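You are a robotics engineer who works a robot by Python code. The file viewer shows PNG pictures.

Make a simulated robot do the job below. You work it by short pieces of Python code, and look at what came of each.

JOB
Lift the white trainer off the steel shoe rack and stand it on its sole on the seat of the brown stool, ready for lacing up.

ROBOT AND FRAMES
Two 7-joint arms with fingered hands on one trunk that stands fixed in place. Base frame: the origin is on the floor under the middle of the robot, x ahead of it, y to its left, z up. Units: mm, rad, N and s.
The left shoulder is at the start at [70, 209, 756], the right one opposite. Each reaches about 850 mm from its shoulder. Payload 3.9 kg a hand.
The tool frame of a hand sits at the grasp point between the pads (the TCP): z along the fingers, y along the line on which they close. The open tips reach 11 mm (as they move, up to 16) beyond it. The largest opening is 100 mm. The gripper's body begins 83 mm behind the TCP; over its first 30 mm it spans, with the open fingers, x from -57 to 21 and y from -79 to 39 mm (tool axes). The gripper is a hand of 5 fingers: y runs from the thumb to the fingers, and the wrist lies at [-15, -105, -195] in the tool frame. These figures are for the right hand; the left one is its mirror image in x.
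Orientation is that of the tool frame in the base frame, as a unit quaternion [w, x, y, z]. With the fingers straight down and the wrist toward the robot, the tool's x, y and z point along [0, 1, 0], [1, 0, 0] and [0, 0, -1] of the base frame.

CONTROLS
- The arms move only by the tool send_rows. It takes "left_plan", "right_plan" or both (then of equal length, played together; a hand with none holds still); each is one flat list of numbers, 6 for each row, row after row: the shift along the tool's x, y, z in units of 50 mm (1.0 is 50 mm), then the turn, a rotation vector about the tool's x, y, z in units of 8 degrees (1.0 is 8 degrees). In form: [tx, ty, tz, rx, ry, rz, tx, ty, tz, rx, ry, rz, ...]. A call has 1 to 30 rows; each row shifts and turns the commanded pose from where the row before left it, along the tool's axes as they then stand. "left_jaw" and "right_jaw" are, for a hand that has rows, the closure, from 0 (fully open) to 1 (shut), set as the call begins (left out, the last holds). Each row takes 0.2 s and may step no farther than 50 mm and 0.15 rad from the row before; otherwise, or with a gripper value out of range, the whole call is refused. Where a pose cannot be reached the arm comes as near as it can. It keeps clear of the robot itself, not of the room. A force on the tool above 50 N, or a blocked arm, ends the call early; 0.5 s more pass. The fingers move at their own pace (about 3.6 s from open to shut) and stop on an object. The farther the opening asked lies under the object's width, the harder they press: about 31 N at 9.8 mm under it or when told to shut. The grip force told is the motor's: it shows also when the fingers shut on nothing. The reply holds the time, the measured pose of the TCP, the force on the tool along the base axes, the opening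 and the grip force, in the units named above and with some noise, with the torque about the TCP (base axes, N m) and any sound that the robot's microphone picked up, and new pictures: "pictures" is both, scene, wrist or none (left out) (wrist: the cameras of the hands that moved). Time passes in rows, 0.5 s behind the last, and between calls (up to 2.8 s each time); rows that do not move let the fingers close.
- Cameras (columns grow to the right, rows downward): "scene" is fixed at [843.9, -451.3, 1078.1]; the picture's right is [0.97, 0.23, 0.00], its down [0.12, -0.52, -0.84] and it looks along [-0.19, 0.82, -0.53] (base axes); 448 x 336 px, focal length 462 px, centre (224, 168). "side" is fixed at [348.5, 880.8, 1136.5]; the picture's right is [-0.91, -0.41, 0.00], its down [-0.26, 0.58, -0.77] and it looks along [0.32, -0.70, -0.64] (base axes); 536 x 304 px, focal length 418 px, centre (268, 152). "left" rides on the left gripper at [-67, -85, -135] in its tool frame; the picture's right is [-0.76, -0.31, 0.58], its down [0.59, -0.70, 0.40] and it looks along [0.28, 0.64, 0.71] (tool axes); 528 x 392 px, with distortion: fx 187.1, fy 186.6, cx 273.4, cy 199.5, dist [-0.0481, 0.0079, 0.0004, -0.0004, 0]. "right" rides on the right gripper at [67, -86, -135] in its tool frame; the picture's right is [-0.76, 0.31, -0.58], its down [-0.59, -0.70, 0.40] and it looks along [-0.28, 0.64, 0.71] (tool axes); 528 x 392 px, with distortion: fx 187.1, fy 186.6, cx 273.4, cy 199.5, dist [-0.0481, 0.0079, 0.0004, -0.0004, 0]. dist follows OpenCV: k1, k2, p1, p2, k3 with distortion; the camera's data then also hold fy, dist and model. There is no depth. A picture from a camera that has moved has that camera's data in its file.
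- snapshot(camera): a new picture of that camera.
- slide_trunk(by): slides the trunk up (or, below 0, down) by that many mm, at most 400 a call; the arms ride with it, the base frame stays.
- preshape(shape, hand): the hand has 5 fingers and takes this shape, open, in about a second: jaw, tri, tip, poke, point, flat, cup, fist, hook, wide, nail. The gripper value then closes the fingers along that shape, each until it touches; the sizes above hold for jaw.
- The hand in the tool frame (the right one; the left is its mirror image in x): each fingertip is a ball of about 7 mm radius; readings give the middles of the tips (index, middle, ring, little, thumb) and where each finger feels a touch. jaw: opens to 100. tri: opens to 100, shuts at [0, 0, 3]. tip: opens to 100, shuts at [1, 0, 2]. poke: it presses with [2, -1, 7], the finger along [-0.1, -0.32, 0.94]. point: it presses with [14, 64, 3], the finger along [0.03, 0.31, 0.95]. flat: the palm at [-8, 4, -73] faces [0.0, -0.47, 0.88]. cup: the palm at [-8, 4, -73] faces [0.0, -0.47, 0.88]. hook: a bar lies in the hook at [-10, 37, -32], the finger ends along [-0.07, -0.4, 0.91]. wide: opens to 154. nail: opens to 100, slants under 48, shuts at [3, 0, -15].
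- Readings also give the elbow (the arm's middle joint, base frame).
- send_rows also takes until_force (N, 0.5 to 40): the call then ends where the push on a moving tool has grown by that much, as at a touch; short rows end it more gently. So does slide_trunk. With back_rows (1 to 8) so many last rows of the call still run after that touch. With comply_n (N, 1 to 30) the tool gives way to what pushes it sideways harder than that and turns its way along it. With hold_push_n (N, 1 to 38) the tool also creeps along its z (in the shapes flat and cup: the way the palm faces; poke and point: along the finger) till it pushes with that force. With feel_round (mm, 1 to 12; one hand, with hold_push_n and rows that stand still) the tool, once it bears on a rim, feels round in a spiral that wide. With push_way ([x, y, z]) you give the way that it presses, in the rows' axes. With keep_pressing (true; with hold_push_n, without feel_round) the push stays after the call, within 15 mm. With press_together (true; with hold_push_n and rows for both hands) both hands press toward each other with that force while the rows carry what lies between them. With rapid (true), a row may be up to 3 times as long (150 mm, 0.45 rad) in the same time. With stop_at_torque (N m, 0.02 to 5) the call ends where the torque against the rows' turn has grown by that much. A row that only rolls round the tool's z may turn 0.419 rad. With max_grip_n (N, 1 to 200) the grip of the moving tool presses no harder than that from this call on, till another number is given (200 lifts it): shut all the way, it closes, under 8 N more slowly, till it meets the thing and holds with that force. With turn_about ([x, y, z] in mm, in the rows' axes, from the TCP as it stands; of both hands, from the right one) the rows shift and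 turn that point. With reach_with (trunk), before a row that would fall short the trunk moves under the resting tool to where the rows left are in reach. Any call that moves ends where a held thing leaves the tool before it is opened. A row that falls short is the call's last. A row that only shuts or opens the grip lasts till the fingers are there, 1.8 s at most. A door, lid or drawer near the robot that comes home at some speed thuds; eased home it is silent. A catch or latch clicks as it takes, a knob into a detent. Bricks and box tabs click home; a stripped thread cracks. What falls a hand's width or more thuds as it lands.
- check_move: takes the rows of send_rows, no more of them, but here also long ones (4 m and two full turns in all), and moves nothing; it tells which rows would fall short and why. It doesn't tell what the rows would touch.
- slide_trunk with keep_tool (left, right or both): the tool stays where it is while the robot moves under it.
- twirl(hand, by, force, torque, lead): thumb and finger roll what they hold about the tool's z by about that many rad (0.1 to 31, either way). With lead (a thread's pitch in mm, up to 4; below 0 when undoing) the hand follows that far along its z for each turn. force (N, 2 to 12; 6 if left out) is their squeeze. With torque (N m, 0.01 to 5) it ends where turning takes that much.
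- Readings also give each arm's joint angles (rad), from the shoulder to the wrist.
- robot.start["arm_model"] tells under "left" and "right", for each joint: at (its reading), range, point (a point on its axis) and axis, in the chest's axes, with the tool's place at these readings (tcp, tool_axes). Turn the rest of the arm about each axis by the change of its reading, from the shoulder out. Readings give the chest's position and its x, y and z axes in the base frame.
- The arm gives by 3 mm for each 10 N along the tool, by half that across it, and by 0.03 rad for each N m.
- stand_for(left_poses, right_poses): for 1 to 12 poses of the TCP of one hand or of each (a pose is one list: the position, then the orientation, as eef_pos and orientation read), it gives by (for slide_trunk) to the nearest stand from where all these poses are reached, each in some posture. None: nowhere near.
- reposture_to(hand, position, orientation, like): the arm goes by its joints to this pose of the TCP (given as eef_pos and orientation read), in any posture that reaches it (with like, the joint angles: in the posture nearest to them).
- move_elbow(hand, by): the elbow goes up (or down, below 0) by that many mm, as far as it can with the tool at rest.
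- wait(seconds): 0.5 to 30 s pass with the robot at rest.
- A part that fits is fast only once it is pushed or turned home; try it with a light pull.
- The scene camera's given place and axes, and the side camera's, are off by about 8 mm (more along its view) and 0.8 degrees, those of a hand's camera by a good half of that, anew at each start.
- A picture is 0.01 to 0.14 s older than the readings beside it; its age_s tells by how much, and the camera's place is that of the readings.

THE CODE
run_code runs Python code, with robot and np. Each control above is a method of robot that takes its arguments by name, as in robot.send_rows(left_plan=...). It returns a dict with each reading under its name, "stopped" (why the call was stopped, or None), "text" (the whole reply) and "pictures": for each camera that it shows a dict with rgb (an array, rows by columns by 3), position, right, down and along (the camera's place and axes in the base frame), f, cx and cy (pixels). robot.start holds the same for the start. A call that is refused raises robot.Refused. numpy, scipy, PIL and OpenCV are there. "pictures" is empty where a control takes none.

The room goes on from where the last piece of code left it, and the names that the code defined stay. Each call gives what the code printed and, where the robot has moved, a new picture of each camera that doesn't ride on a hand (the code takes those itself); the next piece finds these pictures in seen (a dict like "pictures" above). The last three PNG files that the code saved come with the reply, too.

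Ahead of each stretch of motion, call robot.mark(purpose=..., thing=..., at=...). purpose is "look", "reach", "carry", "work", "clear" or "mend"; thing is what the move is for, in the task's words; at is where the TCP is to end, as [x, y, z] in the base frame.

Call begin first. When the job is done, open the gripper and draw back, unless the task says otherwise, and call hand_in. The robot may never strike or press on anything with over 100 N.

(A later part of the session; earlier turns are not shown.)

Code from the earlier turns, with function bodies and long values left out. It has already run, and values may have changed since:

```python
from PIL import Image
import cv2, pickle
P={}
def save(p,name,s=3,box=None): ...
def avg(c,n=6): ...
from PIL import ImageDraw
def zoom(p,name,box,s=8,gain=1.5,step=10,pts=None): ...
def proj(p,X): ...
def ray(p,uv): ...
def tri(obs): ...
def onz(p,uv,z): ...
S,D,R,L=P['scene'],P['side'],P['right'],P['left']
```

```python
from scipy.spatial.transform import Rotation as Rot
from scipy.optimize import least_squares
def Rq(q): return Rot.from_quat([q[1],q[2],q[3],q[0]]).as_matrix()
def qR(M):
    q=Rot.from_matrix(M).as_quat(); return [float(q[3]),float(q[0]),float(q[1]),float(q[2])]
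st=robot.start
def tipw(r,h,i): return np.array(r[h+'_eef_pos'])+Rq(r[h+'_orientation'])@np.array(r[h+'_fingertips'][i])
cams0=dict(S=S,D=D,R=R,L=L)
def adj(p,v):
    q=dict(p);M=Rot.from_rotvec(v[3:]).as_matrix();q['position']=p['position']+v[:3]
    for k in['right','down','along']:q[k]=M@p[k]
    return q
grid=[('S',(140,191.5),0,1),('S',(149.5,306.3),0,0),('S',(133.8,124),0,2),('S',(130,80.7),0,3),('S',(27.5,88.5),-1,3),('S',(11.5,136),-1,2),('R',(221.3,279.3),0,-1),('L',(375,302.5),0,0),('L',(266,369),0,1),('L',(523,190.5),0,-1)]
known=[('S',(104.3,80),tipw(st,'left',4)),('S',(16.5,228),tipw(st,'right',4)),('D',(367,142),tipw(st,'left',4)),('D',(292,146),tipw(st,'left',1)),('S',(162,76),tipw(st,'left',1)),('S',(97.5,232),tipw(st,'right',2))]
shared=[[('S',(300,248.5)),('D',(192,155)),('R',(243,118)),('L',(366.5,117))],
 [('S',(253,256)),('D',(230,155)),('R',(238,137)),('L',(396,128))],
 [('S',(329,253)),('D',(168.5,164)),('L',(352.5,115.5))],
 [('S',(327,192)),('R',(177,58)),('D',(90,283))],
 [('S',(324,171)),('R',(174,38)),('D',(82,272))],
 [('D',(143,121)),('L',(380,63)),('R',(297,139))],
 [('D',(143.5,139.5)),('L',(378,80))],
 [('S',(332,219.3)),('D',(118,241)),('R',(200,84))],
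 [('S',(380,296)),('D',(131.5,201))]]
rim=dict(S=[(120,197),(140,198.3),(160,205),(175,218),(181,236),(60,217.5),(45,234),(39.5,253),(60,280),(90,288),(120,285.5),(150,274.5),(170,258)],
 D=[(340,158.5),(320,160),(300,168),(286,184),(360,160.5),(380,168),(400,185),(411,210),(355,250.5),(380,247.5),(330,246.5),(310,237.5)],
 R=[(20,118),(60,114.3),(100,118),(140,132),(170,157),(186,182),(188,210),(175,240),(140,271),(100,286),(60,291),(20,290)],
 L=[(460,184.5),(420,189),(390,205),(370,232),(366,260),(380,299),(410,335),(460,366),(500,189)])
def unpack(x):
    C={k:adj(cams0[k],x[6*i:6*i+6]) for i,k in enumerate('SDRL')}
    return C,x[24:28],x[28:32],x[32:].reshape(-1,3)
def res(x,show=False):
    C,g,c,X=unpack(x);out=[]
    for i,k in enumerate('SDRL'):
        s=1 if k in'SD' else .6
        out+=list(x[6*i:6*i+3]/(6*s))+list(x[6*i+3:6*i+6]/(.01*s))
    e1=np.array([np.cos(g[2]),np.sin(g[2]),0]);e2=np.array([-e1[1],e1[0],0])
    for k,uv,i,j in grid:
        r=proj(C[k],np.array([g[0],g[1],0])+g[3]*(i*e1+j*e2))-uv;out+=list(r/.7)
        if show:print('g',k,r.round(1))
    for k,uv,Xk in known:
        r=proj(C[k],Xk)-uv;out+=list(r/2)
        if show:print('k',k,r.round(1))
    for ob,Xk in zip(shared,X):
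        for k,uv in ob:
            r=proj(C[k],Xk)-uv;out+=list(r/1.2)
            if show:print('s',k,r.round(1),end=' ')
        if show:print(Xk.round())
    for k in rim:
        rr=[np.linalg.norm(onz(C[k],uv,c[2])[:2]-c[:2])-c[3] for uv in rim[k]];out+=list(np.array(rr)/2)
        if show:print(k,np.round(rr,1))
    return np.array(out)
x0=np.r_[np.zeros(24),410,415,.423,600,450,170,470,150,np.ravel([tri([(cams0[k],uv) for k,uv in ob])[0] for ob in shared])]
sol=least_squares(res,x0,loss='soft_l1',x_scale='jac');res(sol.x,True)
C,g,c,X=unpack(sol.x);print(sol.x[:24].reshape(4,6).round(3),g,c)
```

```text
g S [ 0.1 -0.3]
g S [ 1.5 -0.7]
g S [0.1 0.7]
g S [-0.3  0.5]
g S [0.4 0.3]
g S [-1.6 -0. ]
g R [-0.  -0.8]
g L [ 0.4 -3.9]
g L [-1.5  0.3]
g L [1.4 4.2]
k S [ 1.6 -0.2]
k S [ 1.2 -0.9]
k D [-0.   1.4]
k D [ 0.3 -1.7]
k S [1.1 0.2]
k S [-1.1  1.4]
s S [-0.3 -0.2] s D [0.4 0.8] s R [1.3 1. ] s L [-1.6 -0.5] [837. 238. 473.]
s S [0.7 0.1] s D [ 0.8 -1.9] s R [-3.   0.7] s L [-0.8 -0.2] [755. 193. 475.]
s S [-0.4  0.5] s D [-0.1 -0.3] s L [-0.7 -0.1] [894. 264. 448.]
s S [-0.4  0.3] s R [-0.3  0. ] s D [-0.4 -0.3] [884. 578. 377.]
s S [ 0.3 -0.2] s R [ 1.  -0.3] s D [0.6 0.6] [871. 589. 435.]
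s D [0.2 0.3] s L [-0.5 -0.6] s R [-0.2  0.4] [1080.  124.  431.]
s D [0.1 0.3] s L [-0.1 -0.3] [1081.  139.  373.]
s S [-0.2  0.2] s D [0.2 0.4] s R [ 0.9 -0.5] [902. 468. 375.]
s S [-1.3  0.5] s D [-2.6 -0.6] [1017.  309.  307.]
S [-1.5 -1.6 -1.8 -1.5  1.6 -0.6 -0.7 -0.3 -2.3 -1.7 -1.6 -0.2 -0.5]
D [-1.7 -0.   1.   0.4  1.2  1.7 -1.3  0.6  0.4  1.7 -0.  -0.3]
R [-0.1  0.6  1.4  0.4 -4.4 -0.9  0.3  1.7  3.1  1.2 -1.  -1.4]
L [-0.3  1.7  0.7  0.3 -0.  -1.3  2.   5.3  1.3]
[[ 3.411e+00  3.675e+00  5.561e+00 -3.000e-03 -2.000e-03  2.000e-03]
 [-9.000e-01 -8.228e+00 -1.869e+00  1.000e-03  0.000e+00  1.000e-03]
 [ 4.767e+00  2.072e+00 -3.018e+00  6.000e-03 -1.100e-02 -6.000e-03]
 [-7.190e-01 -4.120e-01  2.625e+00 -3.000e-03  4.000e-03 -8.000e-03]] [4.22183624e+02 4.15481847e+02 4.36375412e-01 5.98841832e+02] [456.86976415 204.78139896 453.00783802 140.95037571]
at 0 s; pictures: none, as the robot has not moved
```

```python
def px(pts,box,s): return np.array([(x/s+box[0]-.5,y/s+box[1]-.5) for x,y in pts])
sil=dict(
S=px([(300,394),(345,398),(400,406),(470,396),(540,384),(620,388),(700,392),(790,388),(880,395),(960,410),(1030,440),(1072,480),(1086,530),(1078,590),(1050,650),(1010,690),(940,725),(850,748),(700,763),(560,783),(430,802),(340,803),(270,788),(215,755),(182,705),(176,650),(192,580),(218,510),(250,455),(275,415)],(210,190),7),
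D=px([(224,560),(235,510),(280,465),(340,432),(420,405),(500,380),(570,372),(640,350),(700,335),(780,327),(860,332),(910,325),(950,303),(985,308),(1010,345),(1045,395),(1075,460),(1094,520),(1094,570),(1070,612),(1020,642),(940,660),(820,667),(700,674),(580,688),(460,693),(380,688),(300,665),(255,635),(230,595)],(110,110),8),
R=px([(480,208),(525,215),(570,255),(598,310),(600,360),(585,420),(565,490),(525,545),(490,595),(455,645),(410,680),(350,692),(295,680),(245,640),(220,595),(220,540),(245,480),(290,425),(320,385),(335,335),(370,280),(420,240)],(180,80),8),
L=px([(125,365),(138,315),(175,275),(230,250),(300,240),(360,250),(410,270),(480,272),(560,280),(640,305),(690,350),(735,420),(762,490),(768,550),(750,610),(710,650),(640,668),(560,660),(490,635),(410,595),(330,555),(250,515),(185,465),(140,415)],(320,80),8))
th=np.radians(25);ea=np.array([np.cos(th),np.sin(th),0]);eb=np.array([-ea[1],ea[0],0]);ez=np.array([0,0,1.])
O=np.array([724,183,0.])
from matplotlib.path import Path
import matplotlib; matplotlib.use('Agg'); import matplotlib.pyplot as plt
def projN(p,X):
    d=X-p['position'];w=d@p['along'];x=d@p['right']/w;y=d@p['down']/w
    if 'dist' in p:
        k1,k2,p1,p2,k3=p['dist']; r2=x*x+y*y; k=1+k1*r2+k2*r2*r2
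        x,y=x*k+2*p1*x*y+p2*(r2+2*x*x), y*k+p1*(r2+2*y*y)+2*p2*x*y
    return np.c_[p['cx']+p['f']*x,p['cy']+p.get('fy',p['f'])*y]
A=np.arange(-30,310,2.);B=np.arange(-80,80,2.);Z=np.arange(360,510,2.)
aa,bb,zz=np.meshgrid(A,B,Z,indexing='ij');XX=O+aa.reshape(-1,1)*ea+bb.reshape(-1,1)*eb+zz.reshape(-1,1)*ez
occ=np.ones(len(XX),bool)
for k in sil: occ&=Path(sil[k]).contains_points(projN(C[k],XX))
occ=occ.reshape(aa.shape)
fig,ax=plt.subplots(3,4,figsize=(16,11));ax=ax.ravel()
ax[0].imshow(occ.any(1).T,origin='lower',extent=[A[0],A[-1],Z[0],Z[-1]]);ax[1].imshow(occ[:,:,10:].any(2).T,origin='lower',extent=[A[0],A[-1],B[0],B[-1]])
for i,a in enumerate([20,40,60,80,100,120,140,160,200,240]):
    ax[i+2].imshow(occ[int((a+30)/2)].T,origin='lower',extent=[B[0],B[-1],Z[0],Z[-1]]);ax[i+2].set_title(a);ax[i+2].grid()
plt.tight_layout();plt.savefig('a.png',dpi=80)
def sh(X): return np.round([(X-O)@ea,(X-O)@eb,X[2]])
print([sh(x) for x in X])
print('left collar low',sh(tri([(C['D'],(214,166)),(C['L'],(378,136)),(C['R'],(228,127.5))])[0]))
print('right collar low',sh(tri([(C['S'],(277,268)),(C['L'],(387,121)),(C['D'],(215,155))])[0]))
```

```text
Traceback (most recent call last):
  File "code6", line 10, in <module>
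    from matplotlib.path import Path
ModuleNotFoundError: No module named 'matplotlib'
at 0 s; pictures: none, as the robot has not moved
```

```python
def projN(p,X):
    d=X-p['position'];w=d@p['along'];x=d@p['right']/w;y=d@p['down']/w
    if 'dist' in p:
        k1,k2,p1,p2,k3=p['dist']; r2=x*x+y*y; k=1+k1*r2+k2*r2*r2
        x,y=x*k+2*p1*x*y+p2*(r2+2*x*x), y*k+p1*(r2+2*y*y)+2*p2*x*y
    return np.c_[p['cx']+p['f']*x,p['cy']+p.get('fy',p['f'])*y]
A=np.arange(-30,310,2.);B=np.arange(-80,80,2.);Z=np.arange(360,510,2.)
aa,bb,zz=np.meshgrid(A,B,Z,indexing='ij');XX=O+aa.reshape(-1,1)*ea+bb.reshape(-1,1)*eb+zz.reshape(-1,1)*ez
def inside(poly,uv):
    m=np.zeros((400*8,540*8),np.uint8);cv2.fillPoly(m,[np.round(poly*8).astype(np.int32)],1)
    u=np.clip(np.round(uv*8).astype(int),0,[540*8-1,400*8-1]);return m[u[:,1],u[:,0]]>0
occ=np.ones(len(XX),bool)
for k in sil: occ&=inside(sil[k],projN(C[k],XX))
occ=occ.reshape(aa.shape)
def table(occ):
  for a in [10,20,40,60,80,100,120,140,160,200,240]:
    s=occ[int((a+30)/2)];t=''
    for z in range(380,490,10):
        w=B[s[:,int((z-360)/2)]];t+=f' {z}:'+(f'{w.min():.0f},{w.max():.0f}' if len(w) else '-')
    print(a,t)
table(occ)
im=np.vstack([occ.any(1).T[::-1],occ[:,:,10:].any(2).T[::-1]]).astype(np.uint8)*255
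save(im,'a.png',5)
def sh(X): return np.round([(X-O)@ea,(X-O)@eb,X[2]])
print([sh(x) for x in X])
print('left collar low',sh(tri([(C['D'],(214,166)),(C['L'],(378,136)),(C['R'],(228,127.5))])[0]))
print('right collar low',sh(tri([(C['S'],(277,268)),(C['L'],(387,121)),(C['D'],(215,155))])[0]))
print('back rail corners',sh(tri([(C['S'],(329,159)),(C['R'],(180,26)),(C['L'],(263,161))])[0]),sh(tri([(C['D'],(140,110)),(C['R'],(301,128)),(C['L'],(376,53))])[0]))
print('front rail',[sh(onz(C['S'],uv,375)) for uv in[(225,220),(237,260),(252,305),(259,332)]],[sh(onz(C['R'],uv,375)) for uv in[(190,142),(240,175)]])
```

```text
10  380:-10,18 390:-22,30 400:-28,34 410:-32,28 420:-30,24 430:-28,18 440:-20,14 450:-10,8 460:0,2 470:- 480:-
20  380:-24,26 390:-30,34 400:-34,40 410:-36,42 420:-36,42 430:-34,36 440:-32,28 450:-30,22 460:-20,16 470:-12,10 480:-2,4
40  380:-38,34 390:-38,40 400:-40,44 410:-40,44 420:-40,44 430:-40,42 440:-40,42 450:-38,40 460:-34,38 470:-30,28 480:-20,18
60  380:-42,36 390:-44,42 400:-42,46 410:-42,46 420:-42,44 430:-42,42 440:-40,42 450:-40,40 460:-32,32 470:-20,20 480:-8,8
80  380:-42,36 390:-44,44 400:-44,46 410:-44,44 420:-44,44 430:-44,42 440:-42,44 450:-42,40 460:-32,30 470:-20,18 480:-8,8
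100  380:-42,38 390:-46,46 400:-46,46 410:-46,44 420:-46,46 430:-44,46 440:-44,48 450:-40,40 460:-32,30 470:-20,20 480:-8,8
120  380:-42,40 390:-48,48 400:-48,46 410:-48,48 420:-46,50 430:-46,50 440:-42,50 450:-34,38 460:-24,28 470:-14,16 480:-4,4
140  380:-44,42 390:-50,50 400:-50,52 410:-50,52 420:-46,52 430:-44,52 440:-36,46 450:-26,34 460:-20,22 470:-8,10 480:-
160  380:-46,46 390:-52,52 400:-50,54 410:-46,52 420:-44,52 430:-38,50 440:-30,40 450:-24,28 460:-12,16 470:0,6 480:-
200  380:-46,46 390:-48,50 400:-44,52 410:-40,52 420:-38,48 430:-32,44 440:-24,32 450:-12,20 460:4,8 470:- 480:-
240  380:-32,36 390:-38,42 400:-38,40 410:-32,38 420:-22,34 430:-2,26 440:- 450:- 460:- 470:- 480:-
[array([126.,   2., 473.]), array([ 32.,  -4., 475.]), array([188.,   2., 448.]), array([312., 290., 377.]), array([305., 306., 435.]), array([ 298., -204.,  431.]), array([ 305., -191.,  373.]), array([282., 183., 375.]), array([319.,  -9., 307.])]
left collar low [ 69.  22. 456.]
right collar low [ 75. -22. 455.]
back rail corners [308. 299. 472.] [ 290. -185.  481.]
front rail [array([ 27., 234., 375.]), array([ 24.,  94., 375.]), array([ 25., -33., 375.]), array([ 21., -97., 375.])] [array([ 27.,  87., 375.]), array([ 26., -75., 375.])]
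at 0 s; pictures: a.png
```

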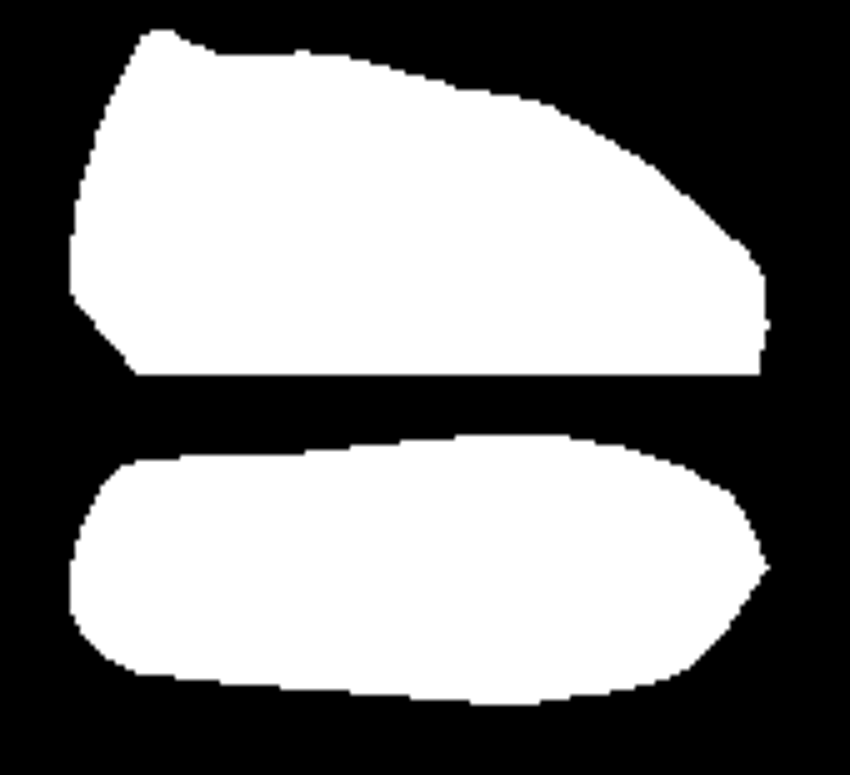

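```python
def W(a,b,z): return O+a*ea+b*eb+z*ez
def grip(t,yaw=0,roll=0):
    t=np.radians(t);y=-eb;z=np.sin(t)*ea-np.cos(t)*ez;M=np.c_[np.cross(y,z),y,z]
    return Rot.from_rotvec(ez*np.radians(yaw)).as_matrix()@Rot.from_rotvec(ea*np.radians(roll)).as_matrix()@M
for a0 in [80,100,110,120,130]:
    for t in [25,30,35,40,45]:
        M=grip(t);p=W(a0,1,422);w=p+M@[15,-105,-195]
        r=robot.stand_for(left_poses=[list(map(float,p))+qR(M)])
        print(a0,t,round(np.hypot(w[0]-70,w[1]-209)),round(w[2]),r.get('by'),r['text'][:150])
zoom(P['side'],'a.png',(270,0,440,170),6,gain=1.8)
zoom(P['scene'],'b.png',(40,0,190,100),8,gain=2.2)
```

```text
80 25 624 605 None by: None
80 30 609 598 None by: None
80 35 595 590 -200.0 by: -200.0
80 40 581 581 -100.0 by: -100.0
80 45 569 570 -200.0 by: -200.0
100 25 643 605 None by: None
100 30 628 598 None by: None
100 35 614 590 None by: None
100 40 600 581 None by: None
100 45 587 570 -200.0 by: -200.0
110 25 652 605 None by: None
110 30 637 598 None by: None
110 35 623 590 None by: None
110 40 610 581 None by: None
110 45 597 570 None by: None
120 25 662 605 None by: None
120 30 647 598 None by: None
120 35 633 590 None by: None
120 40 619 581 None by: None
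120 45 606 570 None by: None
130 25 672 605 None by: None
130 30 657 598 None by: None
130 35 642 590 None by: None
130 40 629 581 None by: None
130 45 616 570 None by: None
at 0 s; pictures: scene, side, a.png, b.png
```

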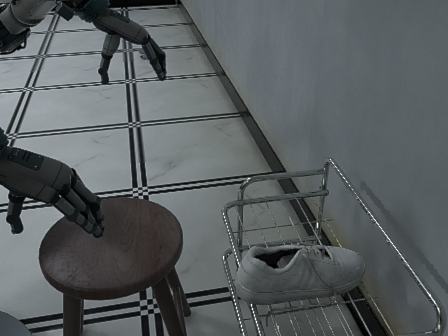

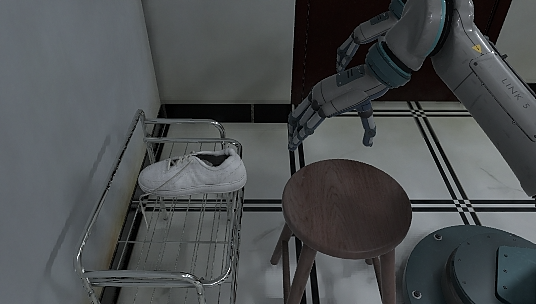

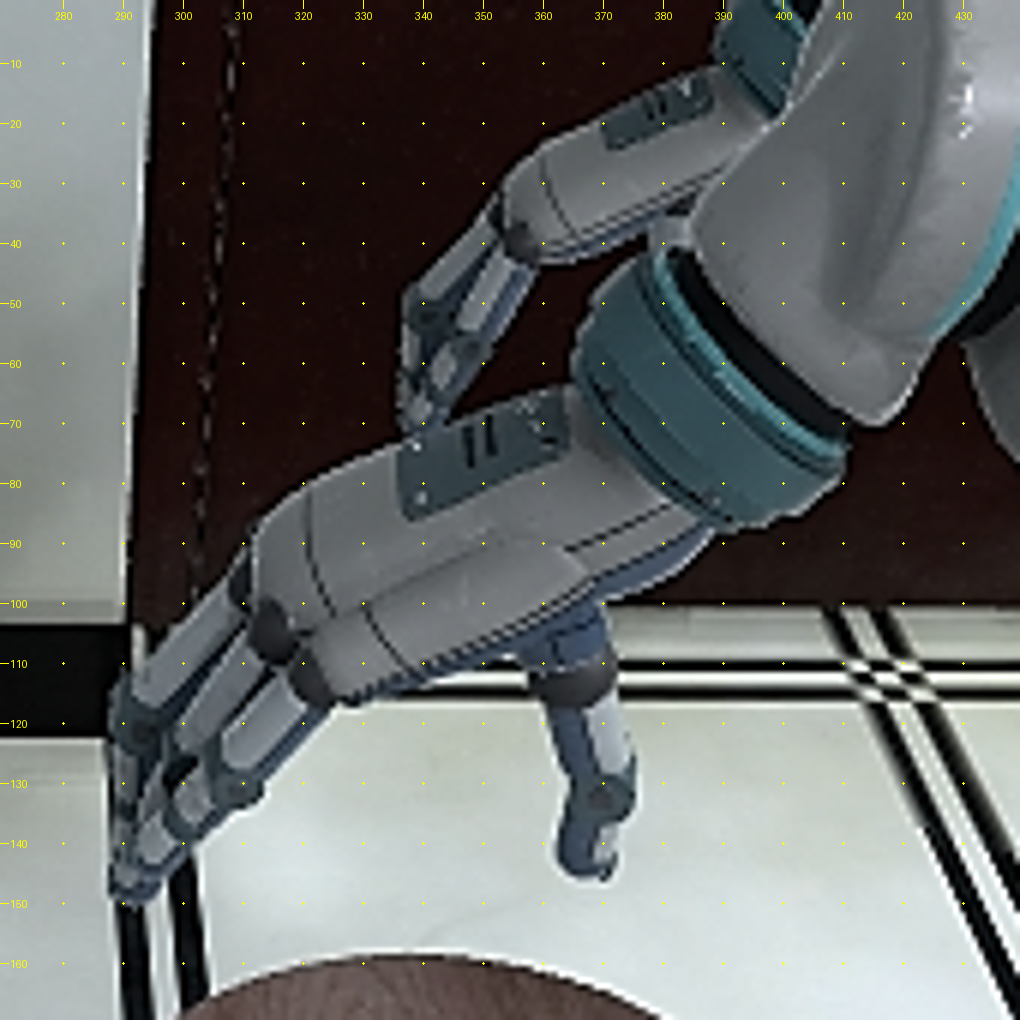

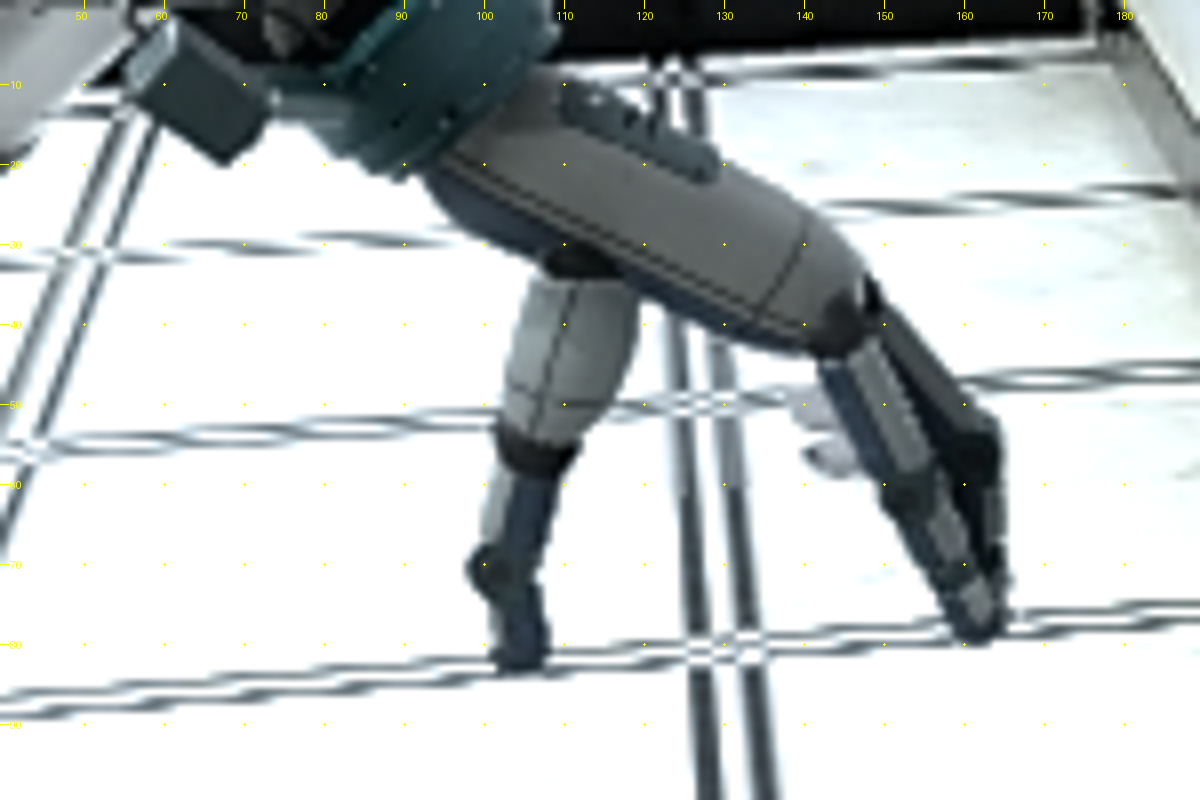

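```python
am=robot.start['arm_model']['left']
q_at=np.array(am['at']);rng=np.array(am['range']);jp=np.array(am['point']);ja=np.array(am['axis']);ja/=np.linalg.norm(ja,axis=1)[:,None]
T0=np.array(am['tcp']);M0=np.array(am['tool_axes']).T
def fk(q,cz=756.3,full=False):
    Rm=np.eye(3);t=np.array([0,0,cz]);pts=[]
    for i in range(7):
        pts.append(Rm@jp[i]+t)
        Ri=Rot.from_rotvec(ja[i]*(q[i]-q_at[i])).as_matrix()
        t=t+Rm@(jp[i]-Ri@jp[i]);Rm=Rm@Ri
    if full:return Rm@T0+t,Rm@M0,np.array(pts)
    return Rm@T0+t,Rm@M0
def ik(p,M,q0,cz,w=2.):
    def f(q):
        pp,MM=fk(q,cz);return np.r_[pp-p,300*Rot.from_matrix(MM@M.T).as_rotvec(),w*(q-q0)]
    s=least_squares(f,np.clip(q0,rng[:,0]+.02,rng[:,1]-.02),bounds=(rng[:,0]+.01,rng[:,1]-.01));return s.x,np.linalg.norm(s.fun[:6])
for e in [.035,.2,.4,.6,.8,1,2,2.5]:
    q=q_at.copy();q[3]=e;pts=fk(q,full=True)[2];print(e,np.linalg.norm(pts[5]-pts[1]).round())
def rows_to(p0,Ma,p1,Mb):
    return list(Ma.T@(p1-p0)/50)+list(Rot.from_matrix(Ma.T@Mb).as_rotvec()/np.radians(8))
p0=np.array(st['left_eef_pos']);Ms=Rq(st['left_orientation'])
for a0,t in[(80,35),(100,40),(110,40),(120,45),(120,40)]:
    q=q_at.copy();M=grip(t);p=W(a0,1,422)
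    for s in np.linspace(0,1,15):
        Mi=Ms@Rot.from_rotvec(s*Rot.from_matrix(Ms.T@M).as_rotvec()).as_matrix()
        q,e=ik(p0+s*(p-p0),Mi,q,756-170*s)
    print(a0,t,q.round(2),round(e,1),fk(q,586,True)[2][3].round())
    print(robot.check_move(left_plan=[float(v) for v in rows_to(p0,Ms,p+[0,0,175],M)])['text'])
```

```text
0.035 626.0
0.2 628.0
0.4 624.0
0.6 615.0
0.8 599.0
1 577.0
2 390.0
2.5 258.0
80 35 [ 1.65  0.56  1.4   0.85 -0.98 -0.8  -0.97] 0.0 [330. 336. 602.]
every row is in reach
left fingertips at the last pose, as now bent (base frame): [[815.0, 167.0, 593.0], [830.0, 172.0, 600.0], [841.0, 176.0, 613.0], [840.0, 179.0, 638.0], [773.0, 272.0, 594.0]]
100 40 [ 1.62  0.53  1.42  0.79 -1.03 -0.73 -1.06] 0.0 [333. 329. 595.]
every row is in reach
left fingertips at the last pose, as now bent (base frame): [[833.0, 175.0, 593.0], [848.0, 180.0, 601.0], [858.0, 184.0, 615.0], [854.0, 186.0, 640.0], [791.0, 280.0, 594.0]]
110 40 [ 1.6   0.48  1.47  0.68 -0.99 -0.76 -1.13] 0.0 [340. 314. 591.]
every row is in reach
left fingertips at the last pose, as now bent (base frame): [[842.0, 180.0, 593.0], [857.0, 184.0, 601.0], [867.0, 188.0, 615.0], [863.0, 191.0, 640.0], [800.0, 285.0, 594.0]]
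120 45 [ 1.59  0.49  1.46  0.71 -1.06 -0.65 -1.17] 0.0 [338. 320. 587.]
every row is in reach
left fingertips at the last pose, as now bent (base frame): [[851.0, 184.0, 592.0], [866.0, 188.0, 602.0], [875.0, 191.0, 616.0], [869.0, 193.0, 642.0], [809.0, 289.0, 595.0]]
120 40 [ 1.58  0.4   1.52  0.53 -0.94 -0.81 -1.22] 0.1 [347. 294. 586.]
every row is in reach
left fingertips at the last pose, as now bent (base frame): [[851.0, 184.0, 593.0], [866.0, 189.0, 601.0], [876.0, 192.0, 615.0], [872.0, 195.0, 640.0], [809.0, 289.0, 594.0]]
at 0 s; pictures: scene, side
```

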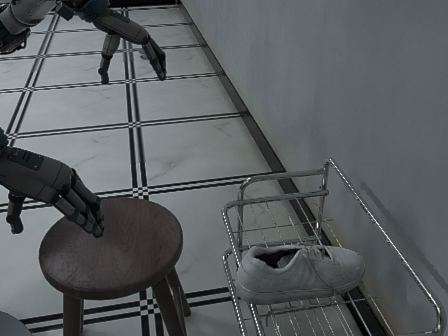

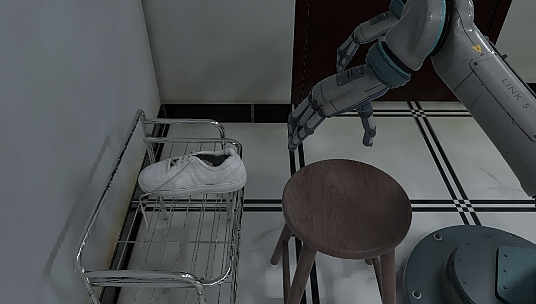

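```python
def ontool(p,uv,x,p0,M):
    o,d=ray(p,uv);o=M.T@(o-p0);d=M.T@d;return (o+d*(x-o[0])/d[0]).round()
for n,uv,x in[('palm',(120,36),-15),('palm',(130,41),-15),('palm',(141,44),-15),('seam',(133,38),-21),('back',(141,26),-5),('back',(128,19),0),('th',(119,40),-8),('th',(117,49),-8),('th',(111,56),-5),('th',(109,65),0),('th',(108,78),0),('ix',(142,46),-10),('ix',(150,63),-8),('ix',(158,77),-6)]:
    print(n,ontool(C['S'],np.array(uv)+[1.3,0],x,p0,Ms))
# hand camera: edge of the palm
for n,uv in [('knuckle',(222,170)),('palm low',(215,193)),('palm',(195,194))]:
    print(n,[ontool(L,uv,x,p0,Ms) for x in(-21,-15,-10)])
key={'heeltop':(25,0,482),'tabL':(40,14,478),'tabR':(40,-16,478),'cL':(55,24,466),'cR':(55,-25,466),'lowL':(72,30,455),'lowR':(75,-30,455),'fL':(100,20,466),'fR':(100,-20,466),'top':(126,0,478),'lace':(150,0,468)}
for a0,z0,t,roll in[(120,420,40,0),(125,420,42,0),(120,425,40,0),(80,428,30,0),(90,428,32,0),(100,428,35,0),(80,425,30,10),(100,425,37,10),(120,420,40,-10)]:
    M=grip(t,0,roll);p=W(a0,1,z0);w=p+M@[15,-105,-195]
    print(a0,z0,t,roll,round(np.hypot(w[0]-70,w[1]-209)),{k:list((M.T@(W(*v)-p)).round().astype(int).tolist()) for k,v in key.items()})
```

```text
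palm [-15. -16. -88.]
palm [-15.   2. -78.]
palm [-15.  22. -72.]
seam [-21.   9. -86.]
back [  -5.   24. -103.]
back [   0.    1. -116.]
th [ -8. -19. -79.]
th [ -8. -25. -61.]
th [ -5. -39. -47.]
th [  0. -45. -27.]
th [  0. -51.  -0.]
ix [-10.  23. -66.]
ix [ -8.  36. -31.]
ix [-6. 49. -1.]
knuckle [array([-21.,   9., -79.]), array([-15.,  21., -71.]), array([-10.,  32., -65.])]
palm low [array([-21., -18., -87.]), array([-15.,  -8., -81.]), array([-10.,  -1., -76.])]
palm [array([-21., -25., -99.]), array([-15., -17., -94.]), array([-10., -11., -90.])]
120 420 40 0 619 {'heeltop': [-33, 1, -109], 'tabL': [-24, -13, -96], 'tabR': [-24, 17, -96], 'cL': [-20, -23, -77], 'cR': [-20, 26, -77], 'lowL': [-14, -29, -58], 'lowR': [-12, 31, -56], 'fL': [14, -19, -48], 'fR': [14, 21, -48], 'top': [42, 1, -41], 'lace': [54, 1, -17]}
125 420 42 0 619 {'heeltop': [-33, 1, -113], 'tabL': [-24, -13, -100], 'tabR': [-24, 17, -100], 'cL': [-21, -23, -81], 'cR': [-21, 26, -81], 'lowL': [-16, -29, -61], 'lowR': [-14, 31, -59], 'fL': [12, -19, -51], 'fR': [12, 21, -51], 'top': [40, 1, -42], 'lace': [51, 1, -19]}
120 425 40 0 619 {'heeltop': [-36, 1, -105], 'tabL': [-27, -13, -92], 'tabR': [-27, 17, -92], 'cL': [-23, -23, -73], 'cR': [-23, 26, -73], 'lowL': [-17, -29, -54], 'lowR': [-15, 31, -52], 'fL': [11, -19, -44], 'fR': [11, 21, -44], 'top': [39, 1, -37], 'lace': [51, 1, -14]}
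80 428 30 0 609 {'heeltop': [-21, 1, -74], 'tabL': [-10, -13, -63], 'tabR': [-10, 17, -63], 'cL': [-3, -23, -45], 'cR': [-3, 26, -45], 'lowL': [7, -29, -27], 'lowR': [9, 31, -26], 'fL': [36, -19, -23], 'fR': [36, 21, -23], 'top': [65, 1, -20], 'lace': [81, 1, 0]}
90 428 32 0 613 {'heeltop': [-27, 1, -80], 'tabL': [-16, -13, -69], 'tabR': [-16, 17, -69], 'cL': [-10, -23, -51], 'cR': [-10, 26, -51], 'lowL': [-1, -29, -32], 'lowR': [2, 31, -31], 'fL': [29, -19, -27], 'fR': [29, 21, -27], 'top': [57, 1, -23], 'lace': [72, 1, -2]}
100 428 35 0 614 {'heeltop': [-30, 1, -87], 'tabL': [-20, -13, -75], 'tabR': [-20, 17, -75], 'cL': [-15, -23, -57], 'cR': [-15, 26, -57], 'lowL': [-7, -29, -38], 'lowR': [-5, 31, -36], 'fL': [22, -19, -31], 'fR': [22, 21, -31], 'top': [50, 1, -26], 'lace': [64, 1, -4]}
80 425 30 10 620 {'heeltop': [-19, -9, -76], 'tabL': [-10, -22, -63], 'tabR': [-7, 8, -68], 'cL': [-3, -30, -44], 'cR': [1, 18, -51], 'lowL': [5, -34, -25], 'lowR': [13, 25, -33], 'fL': [36, -26, -22], 'fR': [39, 14, -28], 'top': [66, -8, -22], 'lace': [82, -6, -2]}
100 425 37 10 618 {'heeltop': [-26, -9, -90], 'tabL': [-18, -22, -76], 'tabR': [-15, 8, -80], 'cL': [-14, -30, -56], 'cR': [-9, 18, -63], 'lowL': [-8, -34, -36], 'lowR': [1, 25, -43], 'fL': [22, -26, -30], 'fR': [26, 14, -35], 'top': [52, -8, -26], 'lace': [66, -6, -4]}
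120 420 40 -10 611 {'heeltop': [-34, 12, -108], 'tabL': [-23, -3, -97], 'tabR': [-26, 27, -93], 'cL': [-18, -15, -80], 'cR': [-24, 34, -73], 'lowL': [-11, -22, -61], 'lowR': [-16, 37, -51], 'fL': [16, -11, -50], 'fR': [11, 29, -45], 'top': [41, 11, -40], 'lace': [53, 9, -17]}
at 0 s; pictures: none, as the robot has not moved
```

```python
print('lace bend',sh(tri([(C['D'],(140,197)),(C['L'],(334.5,134))])[0]),'tip',sh(tri([(C['D'],(147,228)),(C['L'],(342,152))])[0]),sh(onz(C['D'],(147,228),380)),sh(onz(C['S'],(266,326),380)))
Mg=grip(35,0,3);pg=W(95,1,429)
ppre=pg+75*ez-28*ea
def slerp(Ma,Mb,s): return Ma@Rot.from_rotvec(s*Rot.from_matrix(Ma.T@Mb).as_rotvec()).as_matrix()
def ease(n,r=.25):
    t=(np.arange(n)+.5)/n;v=np.minimum(1,np.minimum(t,1-t)/r);return np.cumsum(v)/v.sum()
def bez(c,s):
    c=[np.array(x,float) for x in c]
    while len(c)>1:c=[a+(b-a)*s for a,b in zip(c,c[1:])]
    return c[0]
def plan(p,M,poses):
    out=[]
    for p1,M1 in poses: out+=rows_to(p,M,p1,M1);p,M=p1,M1
    a=np.array(out).reshape(-1,6);print('rows',len(a),'max step',(np.linalg.norm(a[:,:3],axis=1).max()*50).round(1),(np.linalg.norm(a[:,3:],axis=1).max()*np.radians(8)).round(3))
    return [float(v) for v in out]
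dz=-130
pa=p0+[0,0,dz]
path1=[(bez([pa,pa+[120,-40,0],ppre+75*ez-40*ea,ppre],s),slerp(Ms,Mg,min(1,s*1.08))) for s in ease(17)]
pl=plan(pa,Ms,path1)
seat=np.array([c[0],c[1],c[2]])
Ry=Rot.from_rotvec(ez*np.radians(-45)).as_matrix()
pp=seat+Ry@(pg-W(135,1,379));Mp=Ry@Mg;print(pg,pp)
path2=[(bez([pg,pg+140*ez-15*ea,pg+160*ez-60*ea,pp+90*ez+[30,0,0],pp+20*ez],s),slerp(Mg,Mp,np.clip((s-.3)/.6,0,1))) for s in ease(24)]
q=q_at.copy()
for i,(p_,M_) in enumerate(path1+[(pg,Mg)]+path2):
    q,e=ik(p_,M_,q,756+dz)
    if i%3==2:print(i,p_.round(),q.round(2),round(e,1),fk(q,756+dz,True)[2][3].round())
print(robot.check_move(left_plan=plan(pa,Ms,path1+[(pg,Mg)]+path2[2::3]+[(pp,Mp)]))['text'])
```

```text
lace bend [262.  45. 371.] tip [264.  52. 262.] [223. 150. 380.] [ 36. -90. 380.]
rows 17 max step 35.3 0.134
[809.67662151 224.05504265 429.        ] [419.28205932 218.46220469 503.00783802]
2 [501. 360. 606.] [ 2.63  1.44  0.97  2.01 -1.21 -1.75  1.25] 0.0 [114. 491. 671.]
5 [586. 315. 599.] [ 2.43  1.18  1.    1.81 -1.32 -1.35  0.81] 0.0 [169. 465. 717.]
8 [672. 262. 580.] [ 2.2   0.92  1.09  1.54 -1.31 -1.05  0.31] 0.0 [237. 422. 730.]
11 [743. 221. 548.] [ 1.95  0.71  1.24  1.2  -1.17 -0.91 -0.33] 0.0 [294. 375. 704.]
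14 [780. 211. 512.] [ 1.77  0.58  1.38  0.95 -1.04 -0.92 -0.81] 0.0 [323. 343. 671.]
17 [810. 224. 429.] [ 1.57  0.44  1.46  0.64 -0.97 -0.84 -1.08] 0.0 [343. 305. 623.]
20 [807. 223. 451.] [ 1.61  0.46  1.45  0.68 -0.98 -0.87 -1.03] 0.0 [341. 311. 634.]
23 [792. 219. 504.] [ 1.73  0.54  1.41  0.83 -1.   -0.93 -0.89] 0.0 [330. 331. 662.]
26 [748. 213. 549.] [ 1.85  0.7   1.38  1.13 -1.03 -0.99 -0.75] 0.0 [301. 373. 687.]
29 [671. 211. 571.] [ 1.9   0.95  1.44  1.46 -0.91 -1.1  -0.86] 0.0 [253. 425. 685.]
32 [573. 213. 574.] [ 1.93  1.22  1.49  1.8  -0.77 -1.21 -0.97] 0.0 [189. 470. 668.]
35 [476. 216. 558.] [ 1.93  1.49  1.51  2.07 -0.58 -1.33 -1.13] 0.0 [120. 494. 643.]
38 [427. 218. 534.] [ 1.92  1.65  1.49  2.21 -0.53 -1.36 -1.23] 0.0 [ 77. 498. 626.]
41 [419. 218. 523.] [ 1.91  1.68  1.48  2.25 -0.55 -1.34 -1.25] 0.0 [ 68. 498. 622.]
rows 27 max step 98.7 0.218
every row is in reach
left fingertips at the last pose, as now bent (base frame): [[396.0, 169.0, 626.0], [410.0, 161.0, 632.0], [420.0, 156.0, 645.0], [421.0, 158.0, 671.0], [440.0, 273.0, 633.0]]
at 0 s; pictures: scene, side
```

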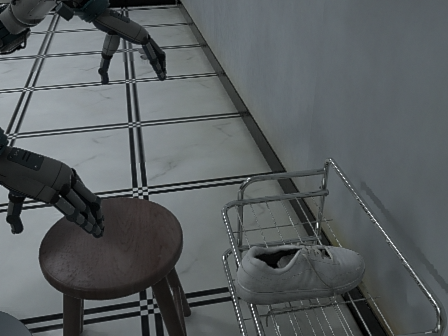

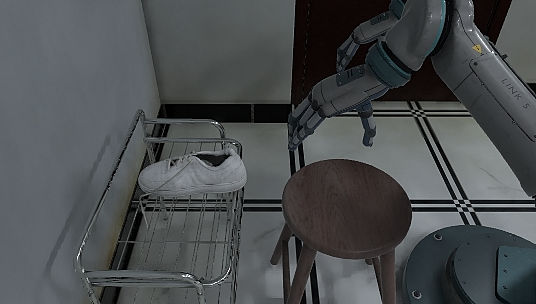

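```python
print(tri([(C['D'],(147,228)),(C['L'],(342,152))]))
pts=[W(262,45,371),W(264,52,262),W(223,150,380),W(36,-90,380)]
for k,cn in [('L','left'),('R','right'),('S','scene')]: C[k]['rgb']=avg(cn,12)['rgb']
def enh(p):
    q=dict(p);a=p['rgb'];q['rgb']=a+1.2*(a-cv2.GaussianBlur(a,(0,0),3));return q
zoom(enh(C['L']),'a.png',(290,95,420,205),8,gain=1.7,pts=pts)
zoom(enh(C['R']),'b.png',(170,70,290,190),8,gain=1.5,pts=pts)
zoom(enh(C['S']),'c.png',(240,200,390,336),7,gain=1.5,pts=pts)
```

```text
(array([941.1, 341.9, 261.9]), [1.7, 1.7])
at 0 s; pictures: a.png, b.png, c.png
```

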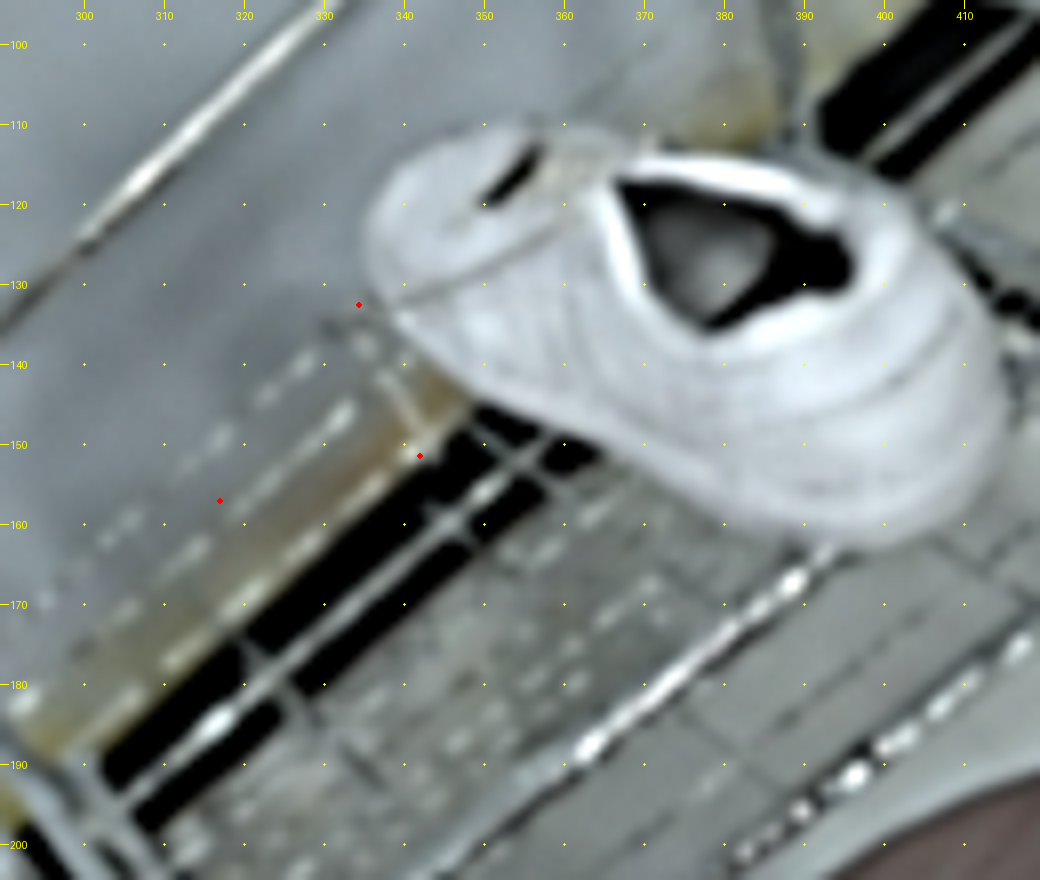

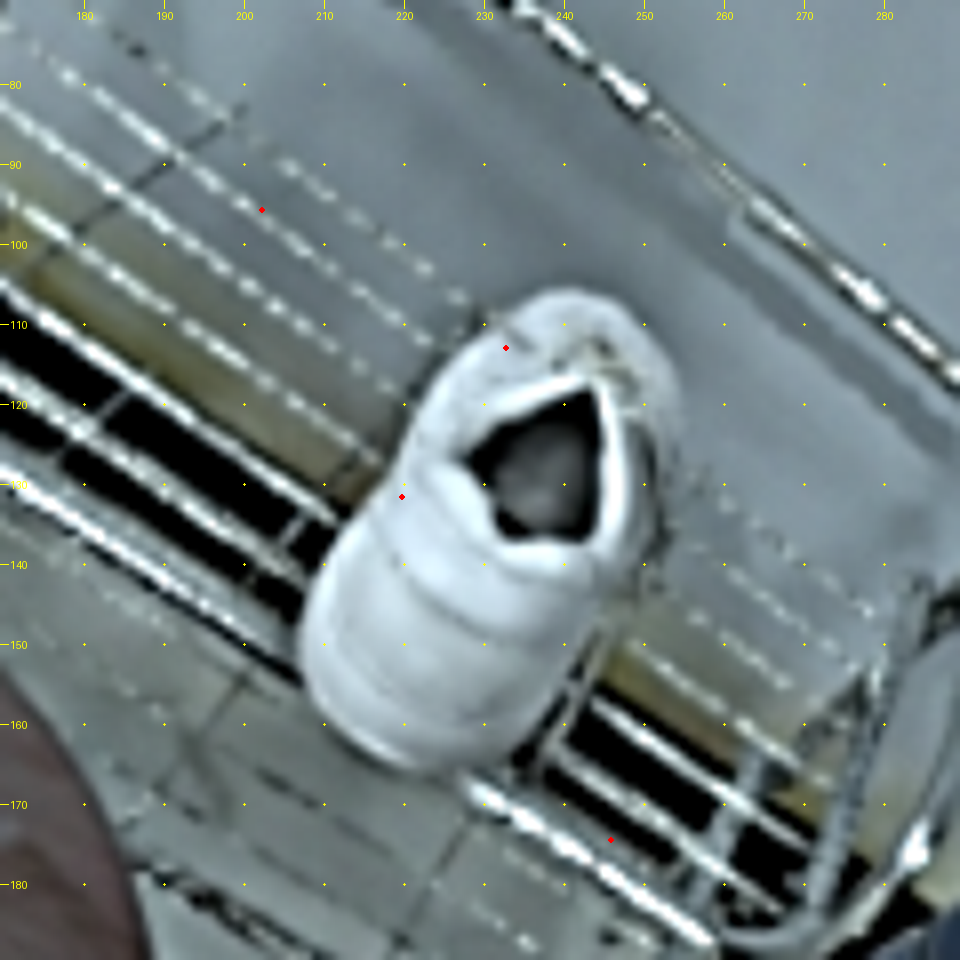

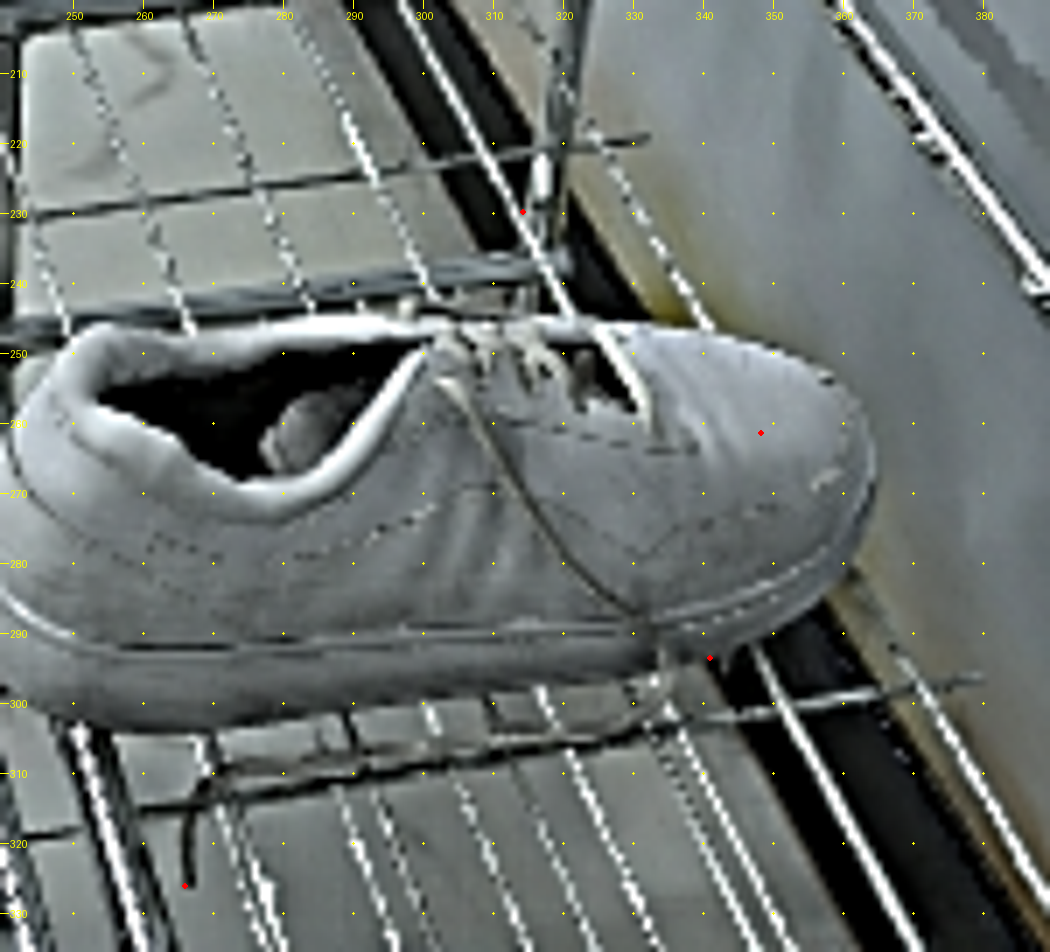

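```python
def pose(r): return np.array(r['left_eef_pos']),Rq(r['left_orientation'])
def brief(r): print('\n'.join(l for l in r['text'].split('\n') if not l.startswith('right_') or 'eef' in l))
robot.mark(purpose='reach',thing='white trainer',at=[float(v) for v in pg])
r=robot.slide_trunk(by=dz);print(r['stopped'],r['left_eef_pos'])
assert r['stopped'] is None
pa,Ma=pose(r)
path1=[(bez([pa,pa+[120,-40,0],ppre+75*ez-40*ea,ppre],s),slerp(Ma,Mg,min(1,s*1.08))) for s in ease(17)]
r=robot.send_rows(left_plan=plan(pa,Ma,path1),left_jaw=0,pictures='both');brief(r)
print(sh(pose(r)[0]),sh(ppre))
pk=[W(*v) for v in key.values()]
zoom(r['pictures']['left'],'a.png',(130,60,528,392),3,gain=1.7,step=20,pts=pk+[X[0],X[1],X[2]])
def cal(k,p): q=dict(C[k]);q['rgb']=p['rgb'].astype(float);return q
tips=[tipw(r,'left',i) for i in range(5)]
zoom(cal('S',r['pictures']['scene']),'b.png',(170,120,390,336),5,pts=tips)
zoom(cal('D',r['pictures']['side']),'c.png',(110,70,300,240),6,pts=tips)
```

```text
None [468.5, 372.2, 606.6]
rows 17 max step 35.4 0.134
clock: 5.8
left_eef_pos: [786.2, 212.4, 503.1]
left_orientation: [-0.09, 0.932, 0.198, 0.288]
left_contact_force: [0.1, 0.5, -0.5]
left_ft_torque: [0.0, 0.0, 0.02]
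left_width: 99.5
left_finger_force: 0.1
left_shape: jaw
left_fingertips: [[-5.9, 54.7, 0.3], [11.1, 56.1, 4.1], [27.6, 58.2, -0.2], [43.3, 53.8, -21.0], [-0.2, -58.1, 3.3]]
left_joint angles: [1.763, 0.557, 1.344, 0.902, -0.998, -0.895, -0.853]
left_elbow: [323.7, 339.0, 668.6]
right_eef_pos: [500.5, -0.3, 532.0]
left joints allow a turn about the tool's z of: [0.349, -0.349]
trunk travel left (down, up): [-268.0, 572.0]
chest position: [-0.1, -0.8, 627.1]
chest axes: [[1.0, 0.0, 0.0], [0.0, 1.0, 0.0], [0.0, 0.0, 1.0]]
[ 69.   0. 503.] [ 67.   1. 504.]
Traceback (most recent call last):
  File "code13", line 16, in <module>
    zoom(cal('D',r['pictures']['side']),'c.png',(110,70,300,240),6,pts=tips)
                 ~~~~~~~~~~~~~^^^^^^^^
KeyError: 'side'
at 6 s; pictures: scene, side, a.png, b.png
```

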